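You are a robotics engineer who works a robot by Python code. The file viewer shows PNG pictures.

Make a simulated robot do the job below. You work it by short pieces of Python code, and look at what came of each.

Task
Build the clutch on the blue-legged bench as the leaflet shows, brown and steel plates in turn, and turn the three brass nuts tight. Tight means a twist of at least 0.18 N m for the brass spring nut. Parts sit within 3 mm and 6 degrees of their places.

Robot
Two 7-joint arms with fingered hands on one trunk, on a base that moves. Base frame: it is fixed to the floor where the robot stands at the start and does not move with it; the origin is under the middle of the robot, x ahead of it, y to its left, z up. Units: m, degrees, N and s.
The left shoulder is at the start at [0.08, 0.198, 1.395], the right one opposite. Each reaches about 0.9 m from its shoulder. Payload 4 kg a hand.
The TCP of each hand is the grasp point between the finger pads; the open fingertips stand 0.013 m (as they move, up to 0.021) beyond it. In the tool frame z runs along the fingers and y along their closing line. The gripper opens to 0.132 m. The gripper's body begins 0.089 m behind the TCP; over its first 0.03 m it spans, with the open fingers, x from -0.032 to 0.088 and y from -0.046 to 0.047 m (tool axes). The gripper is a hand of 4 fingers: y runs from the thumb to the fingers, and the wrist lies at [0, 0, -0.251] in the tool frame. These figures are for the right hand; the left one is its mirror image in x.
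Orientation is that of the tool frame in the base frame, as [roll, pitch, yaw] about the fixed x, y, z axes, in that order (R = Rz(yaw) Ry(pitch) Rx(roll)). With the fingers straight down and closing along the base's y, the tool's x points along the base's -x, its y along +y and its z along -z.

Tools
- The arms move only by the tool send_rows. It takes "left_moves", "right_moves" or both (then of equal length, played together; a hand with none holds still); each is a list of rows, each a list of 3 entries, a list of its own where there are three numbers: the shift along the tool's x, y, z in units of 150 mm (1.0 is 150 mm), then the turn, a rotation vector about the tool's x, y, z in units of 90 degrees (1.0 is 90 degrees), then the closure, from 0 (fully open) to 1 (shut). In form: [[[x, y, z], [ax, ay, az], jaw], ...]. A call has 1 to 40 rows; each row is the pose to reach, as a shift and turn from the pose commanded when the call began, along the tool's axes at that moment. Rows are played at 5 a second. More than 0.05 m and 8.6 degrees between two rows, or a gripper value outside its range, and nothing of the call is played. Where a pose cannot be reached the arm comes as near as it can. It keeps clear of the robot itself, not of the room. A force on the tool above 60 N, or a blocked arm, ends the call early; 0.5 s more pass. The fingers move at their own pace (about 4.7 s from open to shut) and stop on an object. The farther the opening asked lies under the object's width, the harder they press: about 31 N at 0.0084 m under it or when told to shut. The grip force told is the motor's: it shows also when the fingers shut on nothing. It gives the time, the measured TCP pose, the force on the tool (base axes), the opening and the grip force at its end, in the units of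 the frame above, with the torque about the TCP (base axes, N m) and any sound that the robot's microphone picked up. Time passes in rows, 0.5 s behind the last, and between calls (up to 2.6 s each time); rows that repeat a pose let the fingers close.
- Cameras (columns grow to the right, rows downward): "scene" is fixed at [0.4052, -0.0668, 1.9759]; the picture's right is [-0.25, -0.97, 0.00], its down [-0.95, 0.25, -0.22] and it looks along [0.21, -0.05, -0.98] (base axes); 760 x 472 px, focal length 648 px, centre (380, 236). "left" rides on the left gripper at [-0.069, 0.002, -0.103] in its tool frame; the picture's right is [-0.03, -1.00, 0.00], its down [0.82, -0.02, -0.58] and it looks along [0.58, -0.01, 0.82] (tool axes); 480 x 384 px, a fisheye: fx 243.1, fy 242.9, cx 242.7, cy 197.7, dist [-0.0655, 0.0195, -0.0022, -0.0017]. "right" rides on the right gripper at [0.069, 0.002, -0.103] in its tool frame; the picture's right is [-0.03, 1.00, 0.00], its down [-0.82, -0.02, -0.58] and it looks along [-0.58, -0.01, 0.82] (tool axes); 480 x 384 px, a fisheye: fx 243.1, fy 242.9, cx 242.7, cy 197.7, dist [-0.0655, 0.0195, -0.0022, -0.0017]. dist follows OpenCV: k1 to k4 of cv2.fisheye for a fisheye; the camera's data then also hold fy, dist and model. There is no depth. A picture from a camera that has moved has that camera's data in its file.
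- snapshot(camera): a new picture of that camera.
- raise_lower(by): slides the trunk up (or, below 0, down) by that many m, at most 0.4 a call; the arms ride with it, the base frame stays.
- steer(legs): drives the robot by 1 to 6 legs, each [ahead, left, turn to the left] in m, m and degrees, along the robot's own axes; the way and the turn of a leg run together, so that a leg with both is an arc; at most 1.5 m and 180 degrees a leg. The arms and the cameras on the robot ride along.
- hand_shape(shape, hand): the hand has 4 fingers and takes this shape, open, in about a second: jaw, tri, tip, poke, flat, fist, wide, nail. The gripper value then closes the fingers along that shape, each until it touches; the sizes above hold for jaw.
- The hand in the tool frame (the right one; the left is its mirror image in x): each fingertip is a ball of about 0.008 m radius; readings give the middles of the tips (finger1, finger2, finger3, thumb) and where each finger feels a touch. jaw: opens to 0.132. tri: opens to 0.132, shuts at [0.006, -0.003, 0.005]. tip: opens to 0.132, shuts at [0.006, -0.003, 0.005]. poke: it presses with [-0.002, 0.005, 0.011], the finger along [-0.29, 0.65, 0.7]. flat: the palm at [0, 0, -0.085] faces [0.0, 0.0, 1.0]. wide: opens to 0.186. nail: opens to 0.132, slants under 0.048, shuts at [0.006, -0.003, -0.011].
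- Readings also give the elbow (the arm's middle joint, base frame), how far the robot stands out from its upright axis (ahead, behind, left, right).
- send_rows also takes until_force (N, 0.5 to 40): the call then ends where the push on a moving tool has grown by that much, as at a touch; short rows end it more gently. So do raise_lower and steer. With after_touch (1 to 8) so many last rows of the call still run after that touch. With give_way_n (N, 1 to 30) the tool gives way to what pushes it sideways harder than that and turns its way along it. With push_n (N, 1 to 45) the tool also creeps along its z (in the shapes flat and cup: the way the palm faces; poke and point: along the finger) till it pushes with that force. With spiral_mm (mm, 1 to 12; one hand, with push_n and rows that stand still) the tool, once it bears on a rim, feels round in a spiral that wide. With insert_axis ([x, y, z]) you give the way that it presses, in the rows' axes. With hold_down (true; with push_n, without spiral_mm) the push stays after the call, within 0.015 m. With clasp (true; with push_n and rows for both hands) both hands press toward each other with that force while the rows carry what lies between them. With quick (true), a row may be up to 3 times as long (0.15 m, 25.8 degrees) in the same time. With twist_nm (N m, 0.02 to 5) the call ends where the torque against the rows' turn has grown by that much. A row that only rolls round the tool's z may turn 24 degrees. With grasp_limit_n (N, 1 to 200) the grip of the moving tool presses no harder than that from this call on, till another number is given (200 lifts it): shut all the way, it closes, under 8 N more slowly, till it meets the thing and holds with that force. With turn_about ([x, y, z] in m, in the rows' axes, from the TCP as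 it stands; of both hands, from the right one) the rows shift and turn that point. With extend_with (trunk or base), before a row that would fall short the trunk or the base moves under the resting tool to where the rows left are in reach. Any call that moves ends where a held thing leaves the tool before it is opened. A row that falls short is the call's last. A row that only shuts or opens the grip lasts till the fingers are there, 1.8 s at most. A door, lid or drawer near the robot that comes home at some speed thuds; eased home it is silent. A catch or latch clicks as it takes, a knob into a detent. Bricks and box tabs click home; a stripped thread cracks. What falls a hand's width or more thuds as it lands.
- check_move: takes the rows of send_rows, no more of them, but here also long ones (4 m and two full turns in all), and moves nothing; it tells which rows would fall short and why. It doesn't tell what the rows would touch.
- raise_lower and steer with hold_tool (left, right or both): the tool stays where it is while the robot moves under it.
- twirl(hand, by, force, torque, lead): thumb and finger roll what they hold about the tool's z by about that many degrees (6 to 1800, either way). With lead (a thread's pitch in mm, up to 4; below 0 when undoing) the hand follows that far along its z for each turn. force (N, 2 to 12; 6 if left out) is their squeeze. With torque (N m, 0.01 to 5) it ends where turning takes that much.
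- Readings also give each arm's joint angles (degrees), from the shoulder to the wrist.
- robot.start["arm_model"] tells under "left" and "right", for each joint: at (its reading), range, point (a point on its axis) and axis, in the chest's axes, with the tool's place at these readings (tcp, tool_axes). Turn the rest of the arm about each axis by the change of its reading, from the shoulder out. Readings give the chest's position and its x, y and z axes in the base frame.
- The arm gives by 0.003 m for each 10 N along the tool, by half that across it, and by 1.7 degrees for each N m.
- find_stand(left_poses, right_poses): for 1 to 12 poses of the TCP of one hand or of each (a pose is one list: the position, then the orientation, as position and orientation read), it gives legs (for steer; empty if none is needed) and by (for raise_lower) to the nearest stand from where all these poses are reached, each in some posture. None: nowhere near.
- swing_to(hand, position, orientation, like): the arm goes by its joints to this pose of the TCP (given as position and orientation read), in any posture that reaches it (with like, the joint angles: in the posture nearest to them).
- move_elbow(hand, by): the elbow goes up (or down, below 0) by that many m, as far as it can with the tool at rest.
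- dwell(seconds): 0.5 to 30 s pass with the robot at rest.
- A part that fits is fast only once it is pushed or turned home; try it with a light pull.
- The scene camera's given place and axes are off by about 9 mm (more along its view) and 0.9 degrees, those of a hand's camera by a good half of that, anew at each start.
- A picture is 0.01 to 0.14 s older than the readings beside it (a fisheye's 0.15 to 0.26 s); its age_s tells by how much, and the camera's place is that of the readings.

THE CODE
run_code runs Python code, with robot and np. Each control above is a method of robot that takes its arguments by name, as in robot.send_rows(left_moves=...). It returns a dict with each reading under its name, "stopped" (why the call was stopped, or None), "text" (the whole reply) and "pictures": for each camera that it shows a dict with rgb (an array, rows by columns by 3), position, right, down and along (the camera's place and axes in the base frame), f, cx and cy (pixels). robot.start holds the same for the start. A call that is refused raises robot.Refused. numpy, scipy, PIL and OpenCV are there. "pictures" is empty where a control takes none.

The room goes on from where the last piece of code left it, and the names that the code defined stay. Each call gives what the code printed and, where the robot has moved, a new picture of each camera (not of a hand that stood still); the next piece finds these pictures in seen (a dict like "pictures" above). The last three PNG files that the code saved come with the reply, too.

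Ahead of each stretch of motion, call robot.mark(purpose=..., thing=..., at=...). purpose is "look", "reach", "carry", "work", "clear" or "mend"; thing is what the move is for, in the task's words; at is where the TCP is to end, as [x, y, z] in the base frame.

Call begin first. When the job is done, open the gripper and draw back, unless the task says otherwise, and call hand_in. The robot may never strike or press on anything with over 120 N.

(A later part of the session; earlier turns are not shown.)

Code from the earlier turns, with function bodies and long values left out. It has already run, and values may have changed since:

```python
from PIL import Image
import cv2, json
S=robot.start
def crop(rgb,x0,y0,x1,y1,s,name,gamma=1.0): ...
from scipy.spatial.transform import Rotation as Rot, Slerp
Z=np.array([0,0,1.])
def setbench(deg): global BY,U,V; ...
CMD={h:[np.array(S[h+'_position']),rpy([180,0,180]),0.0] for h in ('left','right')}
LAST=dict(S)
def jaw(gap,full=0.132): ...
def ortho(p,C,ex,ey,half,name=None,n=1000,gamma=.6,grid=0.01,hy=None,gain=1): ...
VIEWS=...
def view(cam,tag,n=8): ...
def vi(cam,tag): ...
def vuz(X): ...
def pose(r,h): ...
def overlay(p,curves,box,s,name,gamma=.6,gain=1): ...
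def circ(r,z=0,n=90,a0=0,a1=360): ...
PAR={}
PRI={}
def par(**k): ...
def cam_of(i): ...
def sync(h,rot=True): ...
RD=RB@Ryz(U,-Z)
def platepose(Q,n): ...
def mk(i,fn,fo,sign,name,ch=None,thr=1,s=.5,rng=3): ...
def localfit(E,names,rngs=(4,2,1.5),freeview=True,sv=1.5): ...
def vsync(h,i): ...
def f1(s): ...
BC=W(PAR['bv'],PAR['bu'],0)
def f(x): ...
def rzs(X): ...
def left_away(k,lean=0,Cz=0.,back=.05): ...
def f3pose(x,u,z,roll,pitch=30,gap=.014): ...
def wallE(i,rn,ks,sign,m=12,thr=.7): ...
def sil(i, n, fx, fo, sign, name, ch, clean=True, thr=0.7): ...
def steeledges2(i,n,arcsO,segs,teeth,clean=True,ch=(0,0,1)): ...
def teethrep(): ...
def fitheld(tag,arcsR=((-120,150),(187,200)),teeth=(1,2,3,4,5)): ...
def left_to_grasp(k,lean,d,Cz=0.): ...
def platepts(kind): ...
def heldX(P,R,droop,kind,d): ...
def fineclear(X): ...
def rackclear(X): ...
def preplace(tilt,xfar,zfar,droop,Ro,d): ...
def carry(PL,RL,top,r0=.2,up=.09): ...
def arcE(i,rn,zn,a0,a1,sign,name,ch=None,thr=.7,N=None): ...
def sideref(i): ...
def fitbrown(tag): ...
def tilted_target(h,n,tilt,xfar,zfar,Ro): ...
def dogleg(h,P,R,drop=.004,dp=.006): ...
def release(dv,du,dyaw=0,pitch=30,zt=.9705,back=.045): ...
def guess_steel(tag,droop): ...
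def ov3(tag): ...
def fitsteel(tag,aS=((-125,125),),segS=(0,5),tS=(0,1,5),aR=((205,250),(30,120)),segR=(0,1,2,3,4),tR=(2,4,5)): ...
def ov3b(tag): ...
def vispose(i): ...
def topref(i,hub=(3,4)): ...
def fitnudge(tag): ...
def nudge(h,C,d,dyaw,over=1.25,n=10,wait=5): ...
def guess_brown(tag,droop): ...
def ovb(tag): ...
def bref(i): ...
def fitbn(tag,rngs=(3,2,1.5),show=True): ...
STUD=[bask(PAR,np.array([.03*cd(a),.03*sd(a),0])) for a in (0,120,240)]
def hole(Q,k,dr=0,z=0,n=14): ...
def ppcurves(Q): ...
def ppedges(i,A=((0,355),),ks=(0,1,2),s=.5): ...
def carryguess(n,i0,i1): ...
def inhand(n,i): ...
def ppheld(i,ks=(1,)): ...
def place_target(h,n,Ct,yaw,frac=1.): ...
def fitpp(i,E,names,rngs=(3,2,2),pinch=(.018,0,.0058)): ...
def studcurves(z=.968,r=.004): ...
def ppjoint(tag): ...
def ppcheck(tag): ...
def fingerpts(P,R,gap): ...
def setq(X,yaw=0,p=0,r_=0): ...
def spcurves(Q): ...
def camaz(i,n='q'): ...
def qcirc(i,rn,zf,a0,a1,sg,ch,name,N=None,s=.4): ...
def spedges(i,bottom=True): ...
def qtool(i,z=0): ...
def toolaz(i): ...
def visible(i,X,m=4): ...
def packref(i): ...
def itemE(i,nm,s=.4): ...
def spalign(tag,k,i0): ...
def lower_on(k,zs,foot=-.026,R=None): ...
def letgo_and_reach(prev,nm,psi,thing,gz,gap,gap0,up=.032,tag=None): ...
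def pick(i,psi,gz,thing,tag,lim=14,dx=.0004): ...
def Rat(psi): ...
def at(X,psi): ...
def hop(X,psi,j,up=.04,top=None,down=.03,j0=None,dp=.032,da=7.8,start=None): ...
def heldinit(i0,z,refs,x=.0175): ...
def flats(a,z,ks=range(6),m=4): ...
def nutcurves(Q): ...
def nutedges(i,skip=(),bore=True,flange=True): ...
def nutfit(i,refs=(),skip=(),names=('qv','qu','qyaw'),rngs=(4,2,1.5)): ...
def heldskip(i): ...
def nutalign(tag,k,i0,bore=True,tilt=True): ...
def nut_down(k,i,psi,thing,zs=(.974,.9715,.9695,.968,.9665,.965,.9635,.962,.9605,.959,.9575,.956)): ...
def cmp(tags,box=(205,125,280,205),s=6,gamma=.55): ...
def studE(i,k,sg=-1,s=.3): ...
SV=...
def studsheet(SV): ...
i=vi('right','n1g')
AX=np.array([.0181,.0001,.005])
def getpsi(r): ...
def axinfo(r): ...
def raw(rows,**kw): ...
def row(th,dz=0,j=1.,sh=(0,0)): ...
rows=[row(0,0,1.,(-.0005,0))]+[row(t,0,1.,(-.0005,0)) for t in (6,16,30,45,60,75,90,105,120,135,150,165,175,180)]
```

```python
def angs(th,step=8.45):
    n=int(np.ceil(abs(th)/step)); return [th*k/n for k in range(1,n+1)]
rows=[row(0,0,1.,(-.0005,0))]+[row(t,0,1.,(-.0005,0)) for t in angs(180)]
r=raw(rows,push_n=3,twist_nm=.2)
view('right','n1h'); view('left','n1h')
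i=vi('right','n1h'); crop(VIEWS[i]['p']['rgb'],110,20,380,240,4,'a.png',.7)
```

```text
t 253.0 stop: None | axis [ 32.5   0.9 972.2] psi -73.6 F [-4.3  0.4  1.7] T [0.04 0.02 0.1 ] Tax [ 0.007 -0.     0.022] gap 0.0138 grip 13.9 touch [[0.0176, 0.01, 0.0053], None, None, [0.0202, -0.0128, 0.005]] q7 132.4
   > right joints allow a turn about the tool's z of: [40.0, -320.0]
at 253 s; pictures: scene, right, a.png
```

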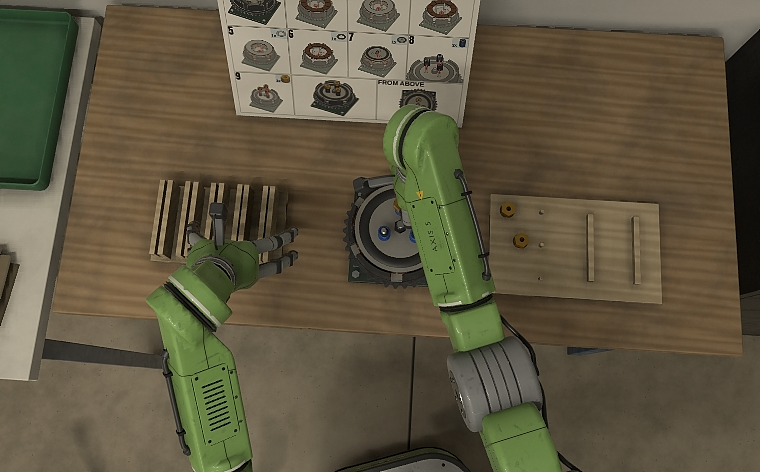

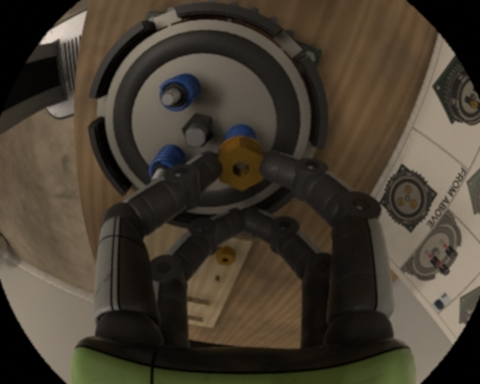

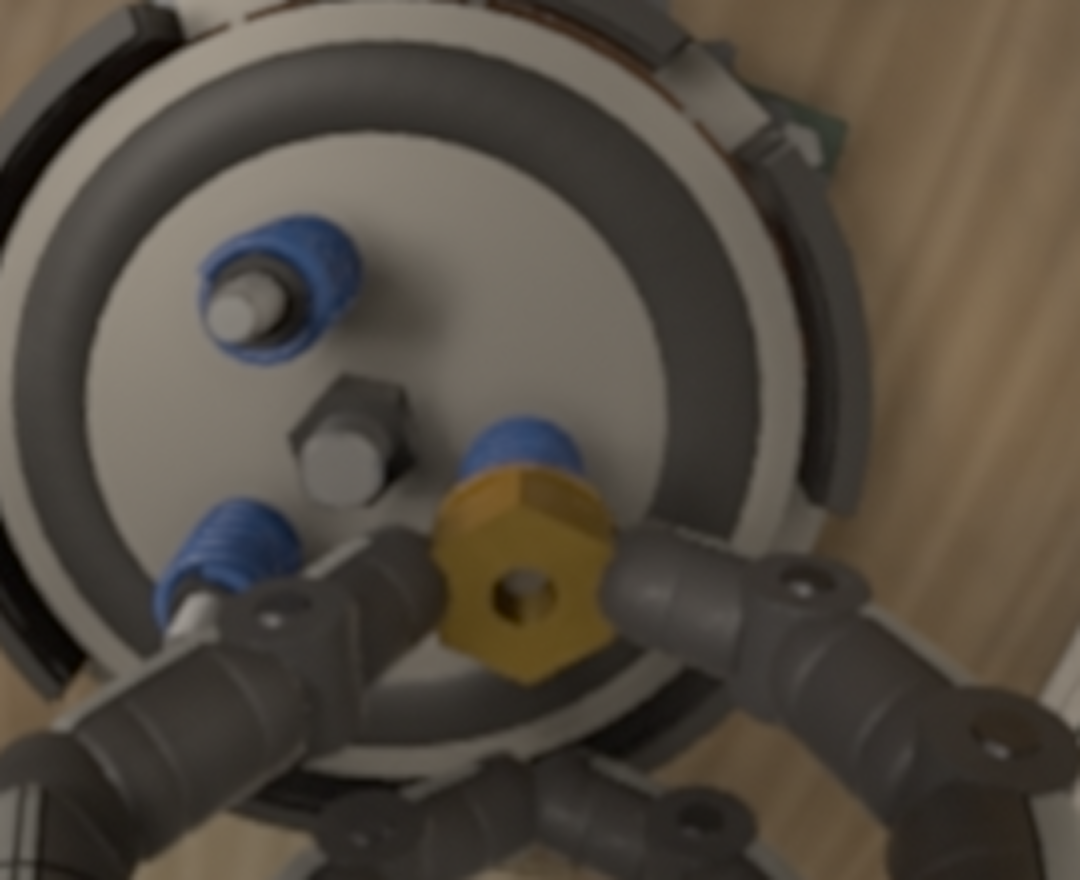

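```python
def nutstate(tag,k,z0,yaw=None,held=True):
    i=vi('right',tag); localfit(packref(i),[],(5,2,1.5),sv=2)
    P,R=vispose(i); M=R@RD.T; psi=np.degrees(np.arctan2(M[1,0],M[0,0]))
    setq(STUD[k]+Z*z0,(psi+90)%60 if yaw is None else yaw)
    for n_ in ('qv','qu'): PRI[n_]=(PAR[n_],.0003)
    for n_ in ('qp','qr'): PRI[n_]=(0,.5)
    localfit(nutedges(i,heldskip(i) if held else (),bore=False,flange=True),['qv','qu','qz','qyaw'],(4,2,1.5),freeview=False); qtool(i)
    print('psi',round(psi,1),'nut yaw',round(PAR['qyaw'],1),'AX-stud',(vuz(P+R@AX-STUD[k])*1e3).round(2),'stud in tool',(R.T@(STUD[k]+Z*(P[2]-.005)-P)*1e3).round(2))
    overlay(cam_of(i),nutcurves(PAR)+ppcurves(PAR)+[studcurves()],(110,20,380,240),4,'a.png',.6,1.3); return i
i=nutstate('n1h',0,.976)
crop(VIEWS[vi('left','n1h')]['p']['rgb'],390,80,480,210,8,'b.png',.7)
```

```text
Pa 39 / 39 med 0.09 mad 0.1;  Pb 37 / 37 med 0.09 mad 0.2;  wo 9 / 9 med 0.59 mad 0.59;  wo 5 / 5 med 0.29 mad 0.29;  wo 9 / 9 med -0.71 mad 0.71;  wo 8 / 8 med -0.41 mad 0.41;
  view d [array([-4.9,  0.3, -0.6, -1. , 23. ,  0.8])]
  f1 4 / 4 med 0.74 mad 0.74;  f2 0 / 4;  f4 4 / 4 med 0.16 mad 0.18;  f5 4 / 4 med -0.14 mad 0.14;  flange 10 / 10 med -0.35 mad 0.35;
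  view d []
top in tool [ 0.0189 -0.0006  0.0004] axis [ 0.0006  0.0193 -0.9998] world [0.698  0.0638 0.9778]
psi -73.0 nut yaw 16.4 AX-stud [ -0.73  -0.4  973.29] stud in tool [18.27  0.91  5.03]
at 253 s; pictures: a.png, b.png
```

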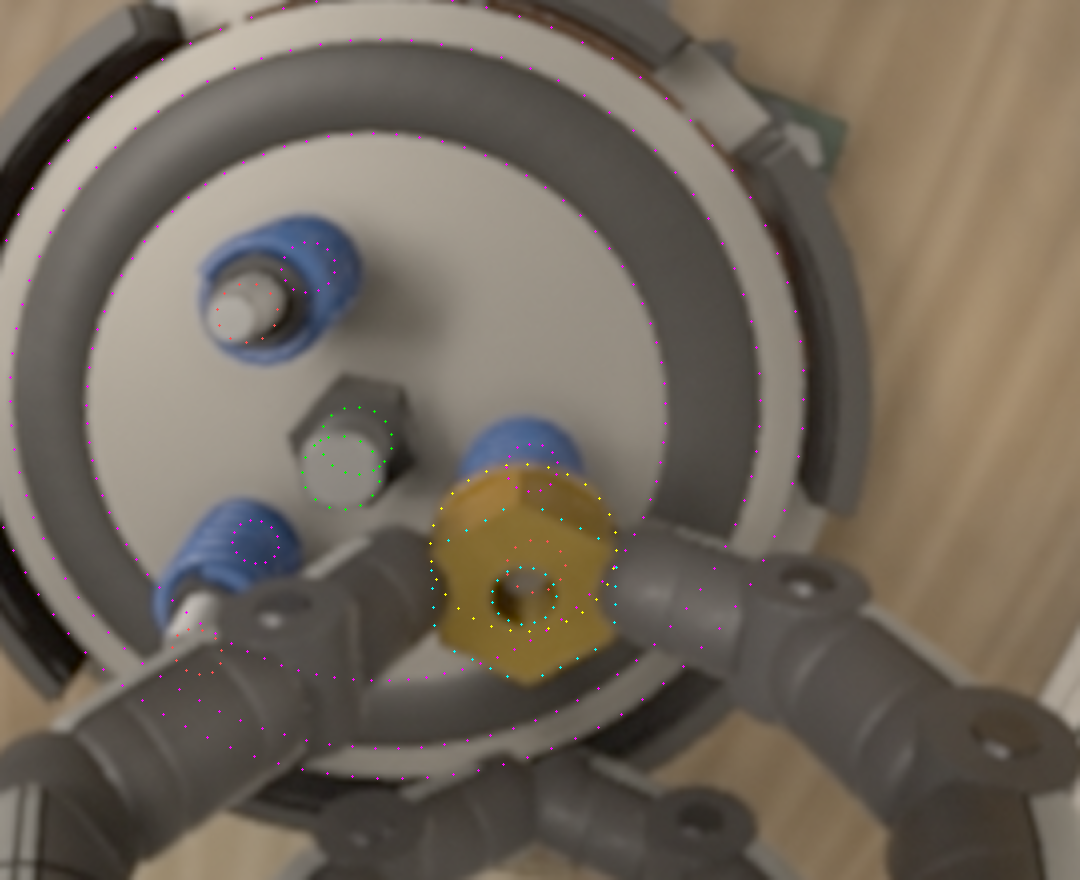

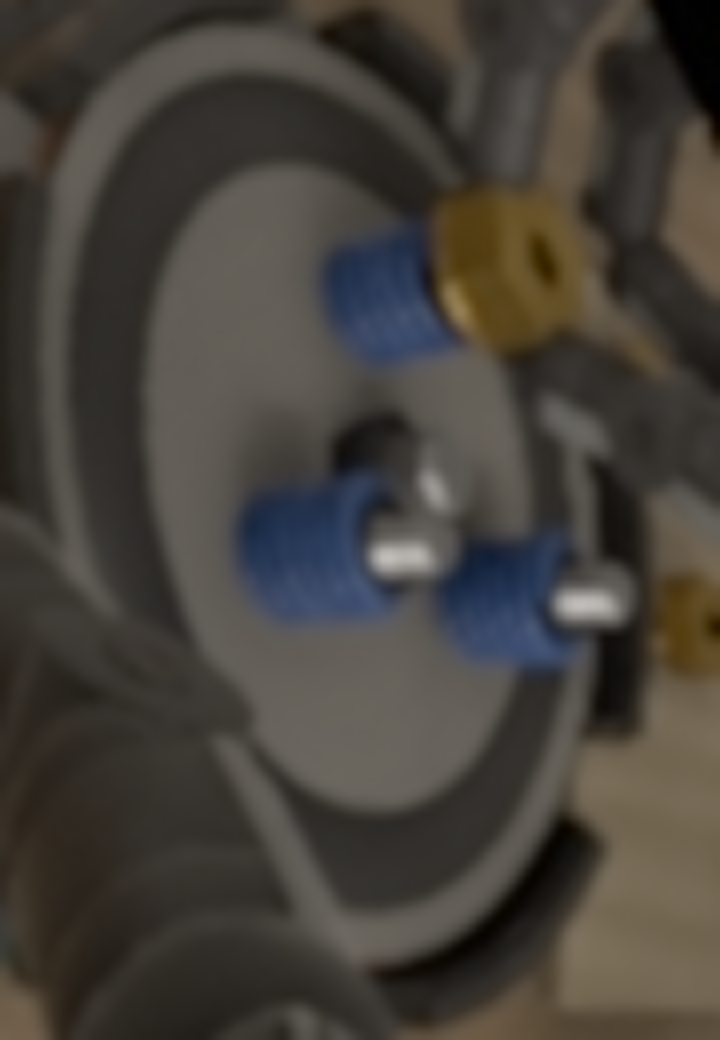

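```python
def eased(th,n,e=.5):
    s=np.arange(1,n+1)/n; return th*(s-e*np.sin(2*np.pi*s)/(2*np.pi))
JO=jaw(.034)
def back(th,sh=(0,0),dz=0,n=12,jo=None):
    jo=jo or JO
    rows=[row(0,0,jo)]+[row(-t,dz*t/th,jo,sh) for t in eased(th,n)]
    return raw(rows,quick=True)
sync('right')
robot.mark(purpose='work',thing='first brass nut',at=[float(x) for x in at(STUD[0]+Z*.973,106)[0]])
r=back(180,sh=(0,-.0011))
view('right','n1i'); i=nutstate('n1i',0,.977,held=False)
```

```text
t 257.9 stop: None | axis [ 30.7   1.4 969.7] psi 106.2 F [-0.5 -0.1 -0.1] T [-0.03 -0.02 -0.02] Tax [-0.031 -0.022 -0.011] gap 0.0354 grip 0.1 touch None q7 -39.4
   > right joints allow a turn about the tool's z of: [210.0, -140.0]
  Pa 33 / 33 med 0.0 mad 0.1;  Pb 34 / 34 med 0.01 mad 0.11;  wo 9 / 9 med -0.68 mad 0.68;  wo 6 / 9 med 1.02 mad 1.02;  wo 2 / 9 med 0.08 mad 0.75;
  view d [array([ 1.2,  0.7, -0.4, -0.4, -0.1, -0.4])]
  f0 4 / 4 med 0.34 mad 0.34;  f1 4 / 4 med -0.01 mad 0.11;  f2 4 / 4 med 0.11 mad 0.11;  f3 4 / 4 med 0.25 mad 0.29;  f4 4 / 4 med 0.39 mad 0.39;  f5 4 / 4 med 0.35 mad 0.35;  flange 10 / 10 med -0.36 mad 0.36;
  view d []
top in tool [ 0.0187  0.0017 -0.0012] axis [-0.0003 -0.0018 -1.    ] world [0.6985 0.0638 0.9766]
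psi 106.3 nut yaw 17.2 AX-stud [  0.08   1.2  970.46] stud in tool [19.23  0.52  4.99]
at 258 s; pictures: scene, right, a.png
```

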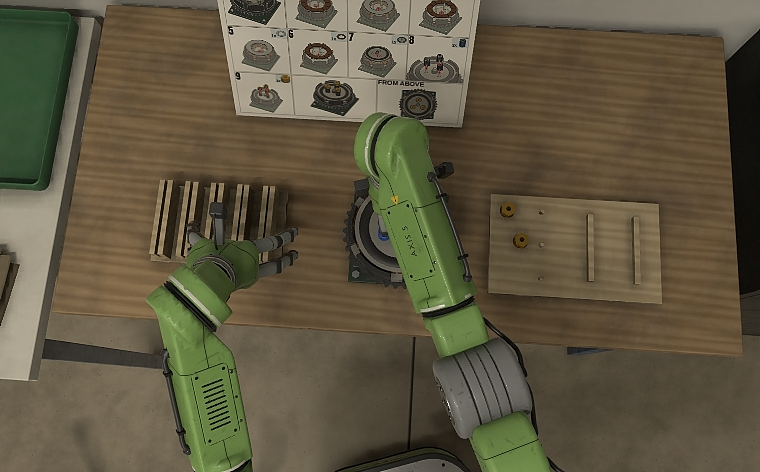

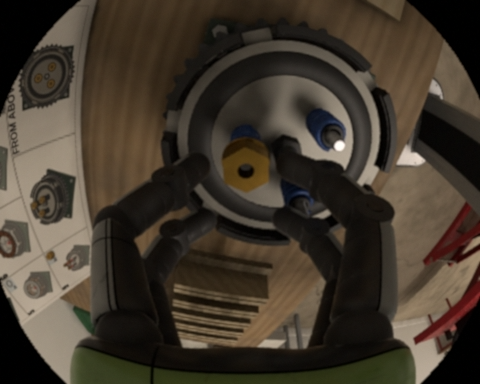

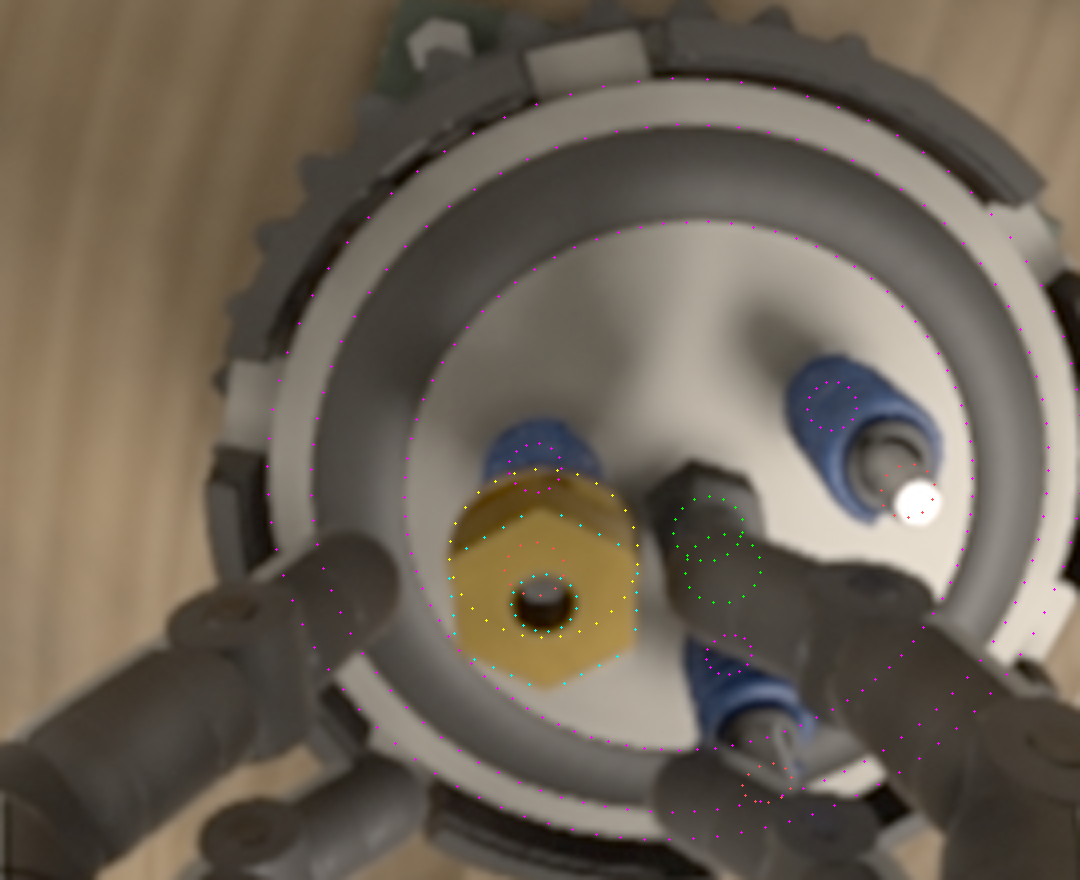

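```python
def turn(th,sh=(0,0),dz=0,lim=12,push=2,tw=.2,step=8.45,drift=(0,0)):
    sh=np.array(sh,float); drift=np.array(drift,float)
    rows=[row(0,dz,CMD['right'][2],sh),row(0,dz,1.,sh)]+[row(t,dz,1.,sh+drift*t/th) for t in angs(th,step)]
    return raw(rows,grasp_limit_n=lim,twist_nm=tw,**({'push_n':push} if push else {}))
def grip(sh=(0,0),dz=0,lim=12):
    return raw([row(0,dz,min(1,CMD['right'][2]+.03),sh),row(0,dz,1.,sh)],grasp_limit_n=lim)
vsync('right',i)
r=grip((.0005,.0014),-.0017)
r=raw([row(t) for t in angs(180)],push_n=2,twist_nm=.2)
view('right','n1j'); i=nutstate('n1j',0,.9755)
```

```text
t 260.6 stop: None | axis [ 32.1   0.6 972.3] psi 106.4 F [2.5 0.8 0.5] T [0.04 0.01 0.  ] Tax [ 0.045  0.022 -0.045] gap 0.012 grip 11.9 touch [[0.0178, 0.0115, 0.0047], None, None, [0.0191, -0.011, 0.0046]] q7 -40.1
   > right joints allow a turn about the tool's z of: [210.0, -140.0]
t 265.5 stop: None | axis [ 30.2  -0.  971.8] psi -74.0 F [0.7 0.9 1.3] T [0.03 0.02 0.06] Tax [0.002 0.024 0.072] gap 0.0123 grip 12.1 touch [[0.0181, 0.0116, 0.0044], None, None, [0.0196, -0.0108, 0.0045]] q7 132.3
   > right joints allow a turn about the tool's z of: [40.0, -320.0]
  Pa 38 / 38 med -0.0 mad 0.1;  Pb 37 / 37 med 0.1 mad 0.2;  wo 9 / 9 med 0.59 mad 0.59;  wo 5 / 5 med 0.19 mad 0.2;  wo 9 / 9 med -0.6 mad 0.6;  wo 7 / 7 med -0.49 mad 0.49;
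  view d [array([-5.1,  0.7, -0.5, -0.9, 21.8,  0.8])]
  f1 4 / 4 med 0.39 mad 0.39;  f2 0 / 4;  f4 4 / 4 med 0.06 mad 0.15;  f5 4 / 4 med -0.24 mad 0.24;  flange 10 / 10 med -0.31 mad 0.31;
  view d []
top in tool [ 0.0188  0.0012 -0.0007] axis [-0.0021  0.0195 -0.9998] world [0.698  0.0639 0.9771]
psi -73.4 nut yaw 17.0 AX-stud [ -2.51  -0.74 971.34] stud in tool [18.08  2.72  5.02]
at 266 s; pictures: scene, right, a.png
```

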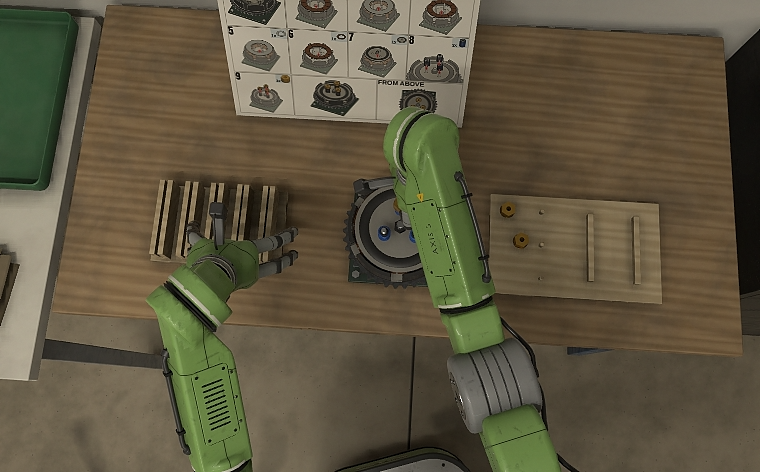

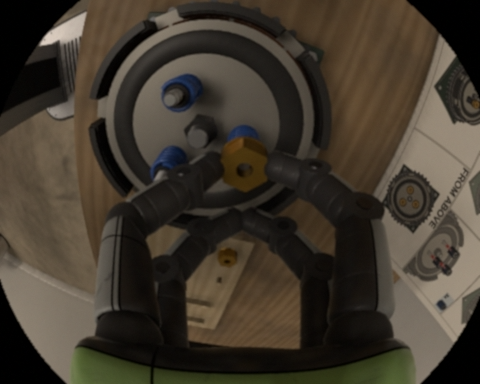

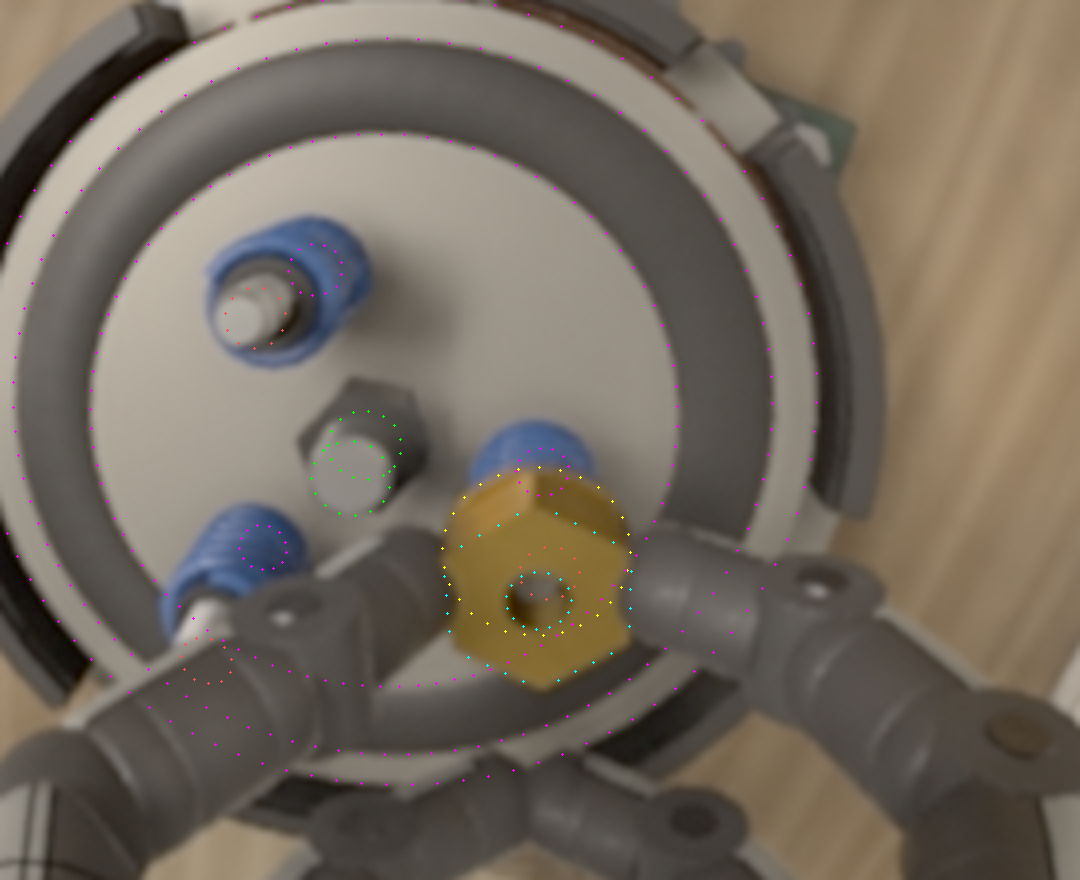

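```python
import time,io,contextlib
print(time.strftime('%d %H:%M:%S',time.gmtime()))
NEUT=np.array([.0187,.0008,.0005])
def quiet(f,*a,**k):
    with contextlib.redirect_stdout(io.StringIO()): return f(*a,**k)
def brief(r,lab):
    P,R=pose(r,'right'); X=P+R@AX; F=np.array(r['right_ft_force']); T=np.array(r['right_ft_torque'])
    ex={k:v for k,v in r.items() if k not in S and k not in('right_touch','left_touch','pictures','text','stopped')}
    print(lab,'t',r['time_s'],'axis',(vuz(X-BC)*1e3).round(1),'psi',round(getpsi(r),1),'Ftool',(R.T@F).round(1),'Tz',T[2],'Tax',round((T+np.cross(P-X,F))[2],3),'grip',r['right_gripper_force'],'touch',[t for t in (r.get('right_touch') or []) if t],r['stopped'] or '',ex or '')
def look(k,z0,tag=None,held=True,n=3):
    tag=tag or 'w%d'%len(VIEWS); view('right',tag,n); i=quiet(nutstate,tag,k,z0,held=held); P,R=vispose(i); C,_=platepose(PAR,'q'); q=R.T@(C-P)
    print('    nut in tool',(q*1e3).round(1),'world',(vuz(C-STUD[k])*1e3).round(1),'yaw',round(PAR['qyaw'],1)); return q,C[2]
def regrip(th,sh=(0,0),dz=0,n=11,lim=11):
    rows=[row(0,0,JO)]+[row(-t,dz*t/th,JO,np.array(sh)*min(1,2*t/th)) for t in eased(th,n)]+[row(-th,dz,1.,sh)]
    r=quiet(raw,rows,quick=True,grasp_limit_n=lim); brief(r,'grip'); return r
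def spin(th,n=12,tw=.2):
    r=quiet(raw,[row(t,PITCH*t/360) for t in eased(th,n)],twist_nm=tw,**({'quick':True} if 1.5*th/n>8.5 else {})); brief(r,'turn'); return r
PITCH=.00125
q,z=np.array([.0188,.0012,-.0007]),.977
for c in range(3):
    e=(q-NEUT)*.7
    r=regrip(180,e[:2],e[2]-(.0005 if c==0 else 0))
    if r['stopped'] or np.abs(r['right_ft_force']).max()>8: break
    r=spin(180); q,z=look(0,z-.0006)
    if r['stopped'] or np.abs(r['right_ft_force']).max()>8: break
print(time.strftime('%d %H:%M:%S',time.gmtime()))
```

```text
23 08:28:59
grip t 270.8 axis [ 31.   -1.9 971.5] psi 106.1 Ftool [ 0.3  0.5 -0.1] Tz 0.05 Tax 0.059 grip 10.9 touch [[0.0183, 0.0114, 0.0051], [0.0178, -0.0124, 0.0048]]  {"right joints allow a turn about the tool's z of": [210.0, -140.0]}
turn t 273.6 axis [ 31.2   0.7 971.1] psi -74.1 Ftool [ 2.6 -0.3  0.6] Tz 0.04 Tax 0.034 grip 11.5 touch [[0.0173, 0.011, 0.0046], [0.0189, -0.0119, 0.0054]]  {"right joints allow a turn about the tool's z of": [40.0, -320.0]}
    nut in tool [18.7  0.5 -1.1] world [ -2.1  -0.3 977.6] yaw 19.0
grip t 278.8 axis [ 30.6  -0.4 971.6] psi 105.9 Ftool [-0.1 -1.2 -0.3] Tz 0.04 Tax 0.018 grip 11.1 touch [[0.0185, 0.0118, 0.0052], [0.019, -0.0109, 0.0054]]  {"right joints allow a turn about the tool's z of": [210.0, -140.0]}
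turn t 281.6 axis [ 30.4   0.8 970.7] psi -74.4 Ftool [ 0.8  2.  -0.7] Tz -0.04 Tax -0.004 grip 11.4 touch [[0.0177, 0.0115, 0.0051], [0.0197, -0.0104, 0.0051]]  {"right joints allow a turn about the tool's z of": [40.0, -320.0]}
    nut in tool [19.2  1.5  0.1] world [ -1.9  -0.3 976.8] yaw 18.0
grip t 286.9 axis [ 31.7   0.8 970.7] psi 106.1 Ftool [0.7 0.1 0.1] Tz 0.03 Tax 0.031 grip 11.2 touch [[0.0179, 0.0113, 0.0049], [0.0183, -0.0106, 0.0048]]  {"right joints allow a turn about the tool's z of": [210.0, -140.0]}
turn t 289.9 axis [ 31.1   0.8 970.4] psi -73.9 Ftool [-1.7 -2.1 -1.3] Tz 0.07 Tax 0.031 grip 10.7 touch [[0.0178, 0.0113, 0.0047], [0.0171, -0.0113, 0.0052]]  {"right joints allow a turn about the tool's z of": [40.0, -320.0]}
    nut in tool [18.8  0.7  0.5] world [ -2.    0.6 975.7] yaw 19.3
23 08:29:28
at 290 s; pictures: scene, a.png
```

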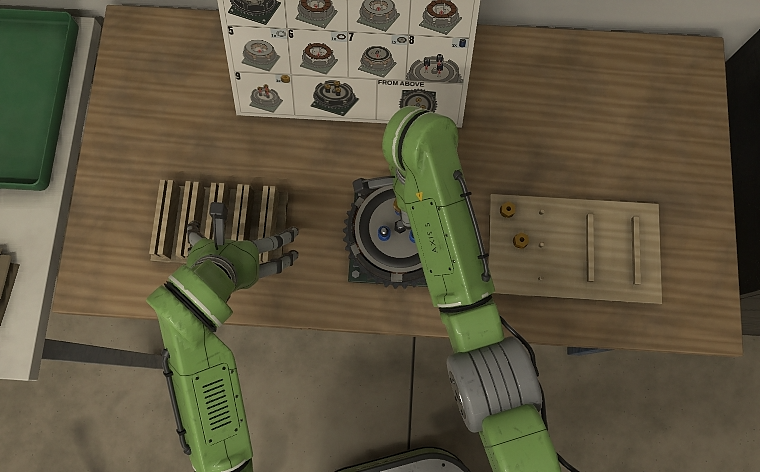

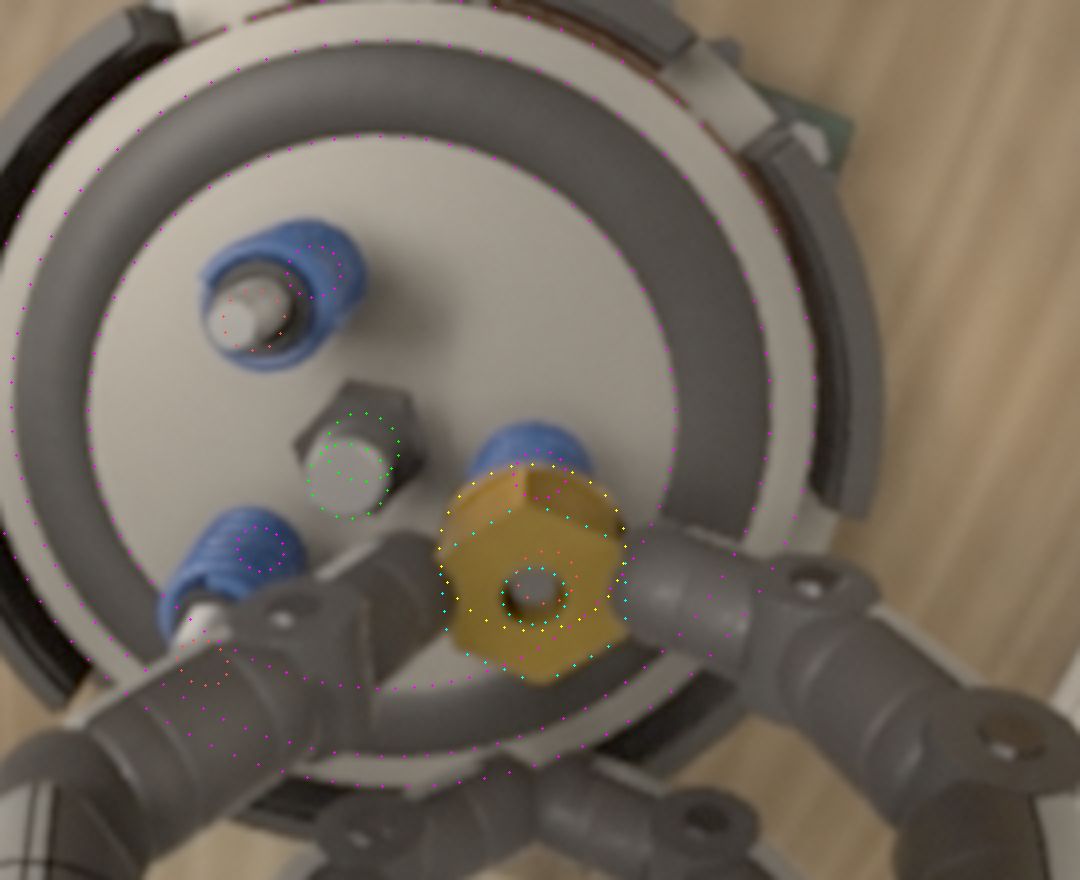

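```python
def rundown(k,q,z,N,zmin=0):
    for c in range(N):
        e=(q-NEUT)*.6
        r=regrip(180,e[:2],e[2])
        if r['stopped'] or np.abs(r['right_ft_force']).max()>8: break
        r=spin(180); q,z=look(k,z-.0005)
        P,R=pose(r,'right'); Tax=(np.array(r['right_ft_torque'])+np.cross(-R@AX,r['right_ft_force']))[2]
        if r['stopped'] or np.abs(r['right_ft_force']).max()>8 or Tax>.1 or z<zmin or abs((PAR['qyaw']-getpsi(r)-90+30)%60-30)>8 or np.abs(q-NEUT).max()>.003: break
    return q,z
q,z=rundown(0,q,z,6,.972)
view('left','n1k'); crop(VIEWS[-1]['p']['rgb'],390,80,480,210,8,'b.png',.7)
```

```text
grip t 295.2 axis [ 30.8  -0.1 968.2] psi 106.2 Ftool [-0.8 -1.1 -0.2] Tz 0.01 Tax -0.009 grip 10.7 touch [[0.0182, 0.011, 0.0048], [0.0191, -0.0119, 0.0044]]  {"right joints allow a turn about the tool's z of": [210.0, -140.0]}
turn t 298.0 axis [ 31.1  -0.1 970.2] psi -73.9 Ftool [-0.4  2.3  0.7] Tz -0.01 Tax 0.032 grip 10.8 touch [[0.018, 0.0116, 0.0049], [0.019, -0.0111, 0.0055]]  {"right joints allow a turn about the tool's z of": [40.0, -320.0]}
    nut in tool [19.5  0.5 -0.4] world [ -2.1  -0.2 975.9] yaw 19.1
grip t 303.5 axis [ 30.9   0.9 969.4] psi 106.0 Ftool [-0.2  2.   0.2] Tz 0.0 Tax 0.036 grip 11.3 touch [[0.0184, 0.0111, 0.0046], [0.0192, -0.0121, 0.0042]]  {"right joints allow a turn about the tool's z of": [210.0, -140.0]}
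turn t 306.3 axis [ 31.3  -0.6 969.8] psi -73.9 Ftool [0.4 2.8 0.1] Tz 0.01 Tax 0.06 grip 11.1 touch [[0.0181, 0.0114, 0.0052], [0.0192, -0.0114, 0.0041]]  {"right joints allow a turn about the tool's z of": [40.0, -320.0]}
    nut in tool [19.3  0.4  1.2] world [ -2.   -0.  974.7] yaw 20.0
grip t 311.5 axis [ 30.2   1.1 969.2] psi 106.1 Ftool [0.7 0.2 0.3] Tz 0.02 Tax 0.023 grip 11.2 touch [[0.0184, 0.0104, 0.0049], [0.0189, -0.012, 0.005]]  {"right joints allow a turn about the tool's z of": [210.0, -140.0]}
turn t 314.2 axis [ 31.6  -0.6 967.6] psi -74.2 Ftool [-2.2  2.4 -0.7] Tz 0.01 Tax 0.053 grip 11.1 touch [[0.0182, 0.0119, 0.005], [0.0191, -0.0107, 0.0054]]  {"right joints allow a turn about the tool's z of": [40.0, -320.0]}
    nut in tool [19.5  0.5  0.6] world [ -2.1  -0.2 974.8] yaw 21.9
grip t 319.3 axis [ 29.7   1.4 967.9] psi 106.2 Ftool [ 0.1 -1.8 -0.4] Tz 0.05 Tax 0.017 grip 11.0 touch [[0.0174, 0.0108, 0.0035], [0.018, -0.0118, 0.0051]]  {"right joints allow a turn about the tool's z of": [210.0, -140.0]}
turn t 322.9 axis [ 27.9   8.2 969.2] psi -73.9 Ftool [14.1  4.1  0.7] Tz -0.02 Tax 0.052 grip 11.3 touch [[0.0175, 0.0111, 0.0043], [0.0165, -0.0094, 0.0038]]  {"right joints allow a turn about the tool's z of": [40.0, -320.0]}
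    nut in tool [10.8  1.5  0.1] world [ -1.9  -0.1 974.3] yaw 32.6
at 323 s; pictures: scene, right, a.png, b.png
```

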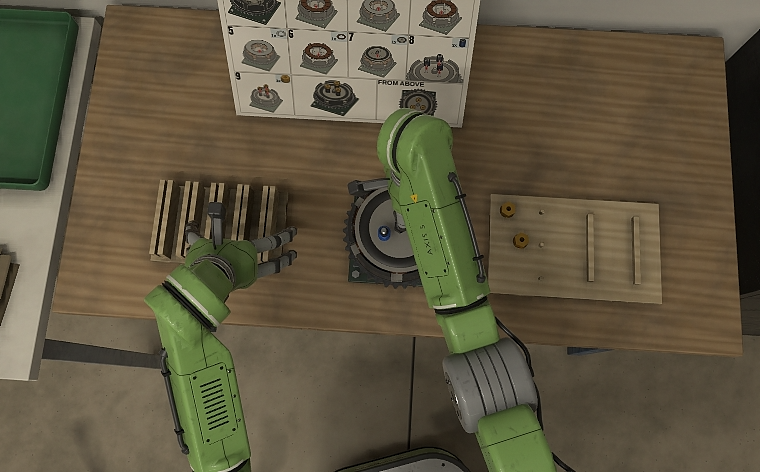

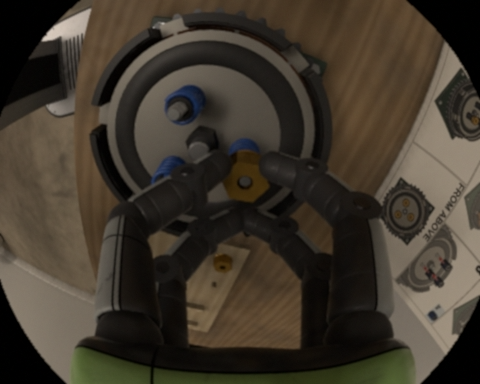

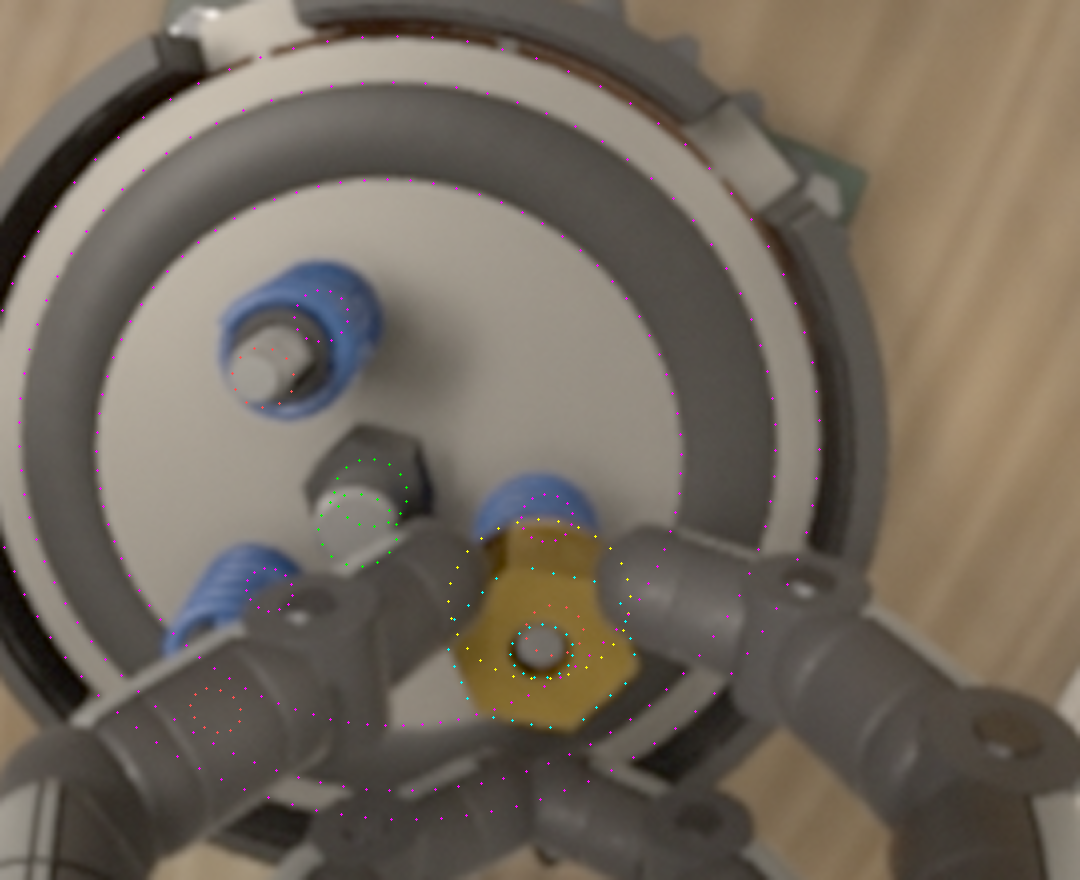

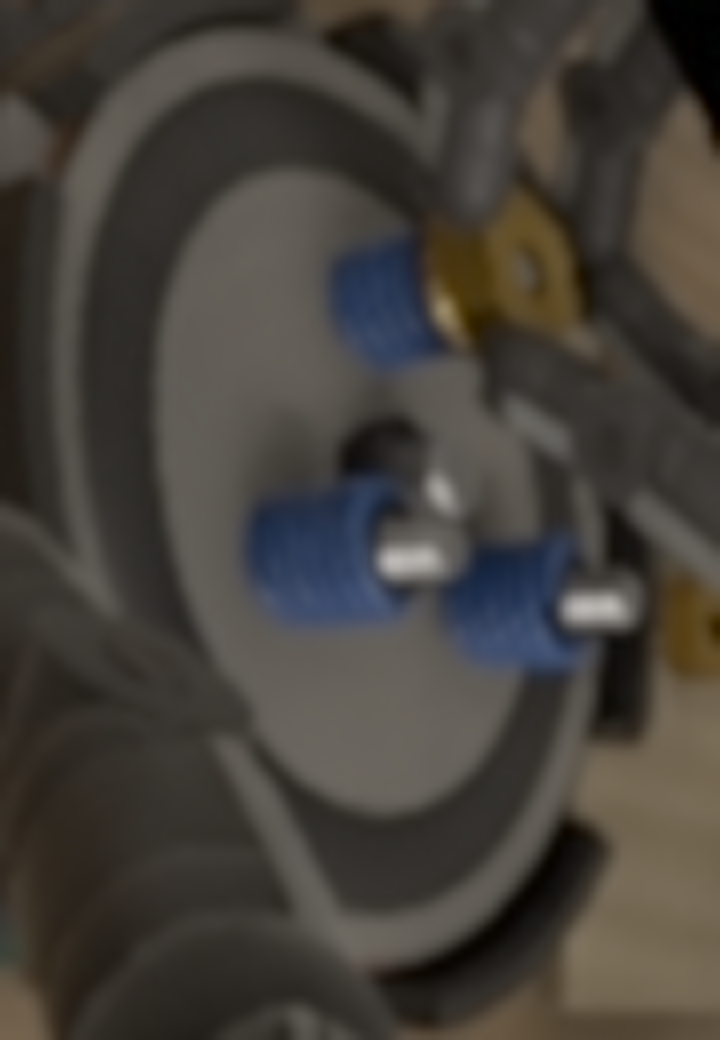

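```python
idx=[n for n,v in enumerate(VIEWS) if v['cam']=='right' and (v['tag'] in('n1h','n1i','n1j') or v['tag'].startswith('w') and v['tag'][1:].isdigit() and n>vi('right','n1j'))]
print([(n,VIEWS[n]['tag']) for n in idx])
def boreim(i,k,z0,yaw=None):
    t=VIEWS[i]['tag']; quiet(nutstate,t,k,z0,yaw); P,R=vispose(i); C,_=platepose(PAR,'q'); c=cam_of(i); d=c['position']-C; e=np.r_[d[:2],0]/np.hypot(*d[:2])
    im=ortho(c,C,np.cross(e,Z),e,.007,None,n=224,gain=1.6,gamma=.8,grid=.001*0)
    for m in range(-6,7): cv2.line(im,(0,112+16*m),(8 if m else 16,112+16*m),(0,255,255))
    cv2.putText(im,'%s slope %.2f z %.1f'%(t,np.hypot(*d[:2])/d[2],C[2]*1e3),(20,14),0,.4,(255,255,255)); return im
ims=[boreim(n,0,.977-.0004*m,33 if n==idx[-1] else None) for m,n in enumerate(idx)]
while len(ims)%5: ims.append(ims[0]*0)
Image.fromarray(np.vstack([np.hstack(ims[k:k+5]) for k in range(0,len(ims),5)])).save('b.png')
print(LAST['text']); print(PAR['qyaw'])
```

```text
[(149, 'n1h'), (151, 'n1i'), (152, 'n1j'), (153, 'w153'), (154, 'w154'), (155, 'w155'), (156, 'w156'), (157, 'w157'), (158, 'w158'), (159, 'w159')]
time_s: 322.9
left_position: [0.6736, 0.097, 1.0299]
left_orientation: [-179.9, 29.9, 161.8]
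left_ft_force: [-1.0, 0.3, -0.2]
left_ft_torque: [-0.05, 0.01, 0.0]
left_finger_gap: 0.1301
left_gripper_force: 0.1
left_shape: jaw
left_fingertips: [[-0.0178, 0.0737, 0.0052], [0.0183, 0.0738, 0.0042], [0.0178, -0.0739, 0.0051], [-0.0188, -0.0739, 0.0048]]
left_joint angles: [-7.8, 8.1, 58.4, 54.2, 148.9, 111.1, -135.1]
left_elbow: [0.2716, 0.1711, 1.1257]
right_position: [0.6848, -0.1667, 0.9742]
right_orientation: [-179.8, 0.0, 88.2]
right_ft_force: [4.5, 14.0, -0.7]
right_ft_torque: [0.04, -0.08, -0.02]
right_finger_gap: 0.0112
right_gripper_force: 11.3
right_shape: tip
right_fingertips: [[0.0176, 0.0161, 0.0037], [-0.0185, 0.0049, 0.004], [-0.0177, -0.0062, 0.0037], [0.019, -0.0133, 0.0039]]
right_touch: [[0.0175, 0.0111, 0.0043], -, -, [0.0165, -0.0094, 0.0038]]
right_joint angles: [-2.7, 55.0, 2.4, 50.5, 128.0, 137.6, 132.3]
right_elbow: [0.3798, -0.1837, 1.1709]
right joints allow a turn about the tool's z of: [40.0, -320.0]
trunk travel left (down, up): [-0.738, 0.102]
robot x, y, heading: [0.0003, 0.0029, -0.1]
stands out: [0.746, 0.275, 0.277, 0.275]
chest position: [0.0069, 0.0026, 1.3255]
chest axes: [[1.0, 0.0001, -0.0047], [-0.0001, 1.0, -0.002], [0.0047, 0.002, 1.0]]
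33.022626122768656
at 323 s; pictures: a.png, b.png
```

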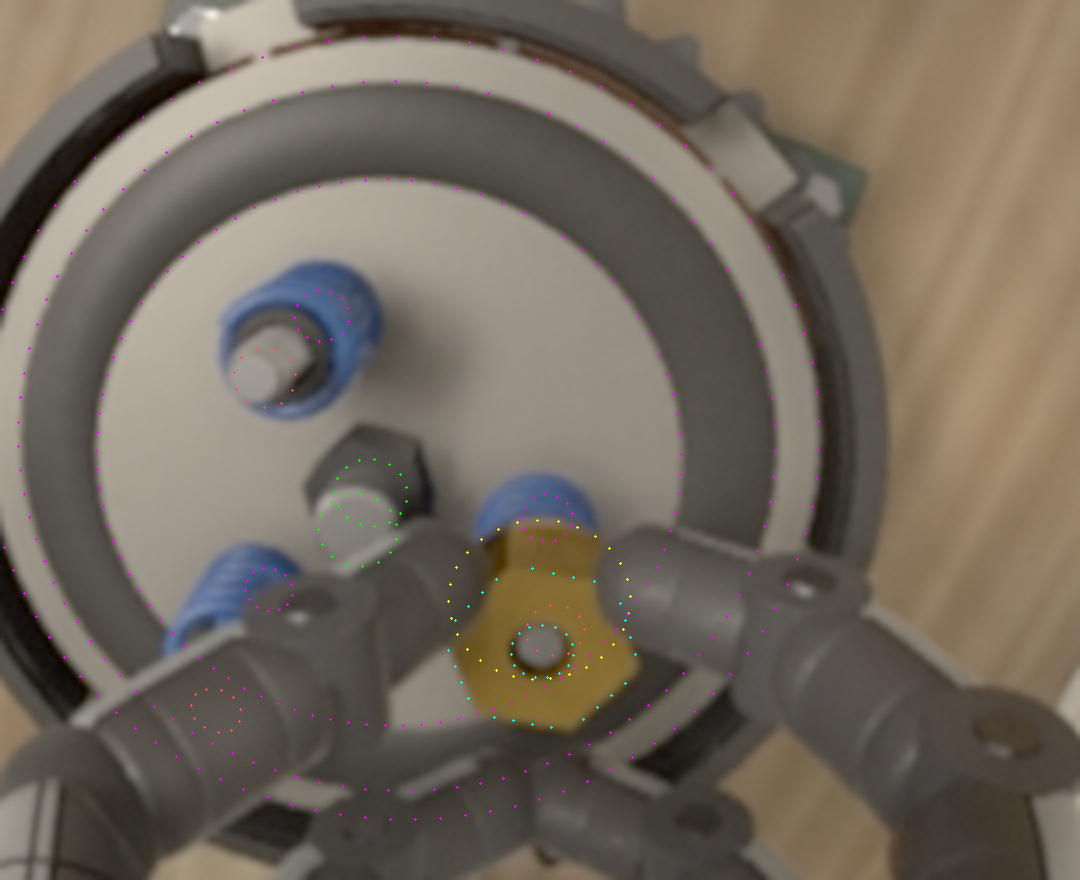

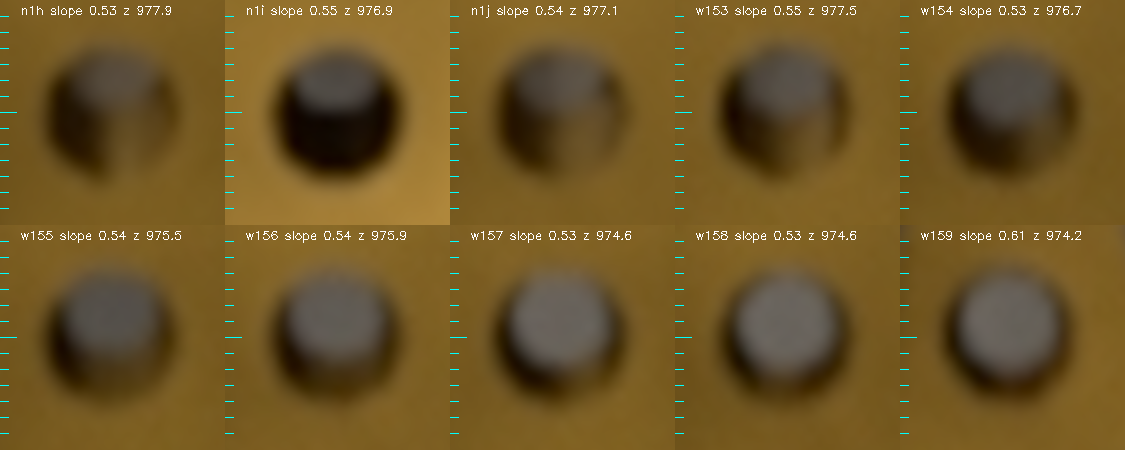

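```python
print(getpsi(LAST))
r=quiet(back,77,(0,0),0,7); brief(r,'open')
q,z=look(0,.973,'n1m',held=False,n=8)
```

```text
-73.88010219313009
open t 326.1 axis [ 30.2   1.7 967.7] psi 3.3 Ftool [ 0.3 -0.1  0.3] Tz 0.01 Tax 0.009 grip 0.0 touch []  {"right joints allow a turn about the tool's z of": [100.0, -240.0]}
    nut in tool [18.6 -0.7  1.6] world [ -1.2   1.4 972.8] yaw 36.6
at 326 s; pictures: scene, right, a.png
```

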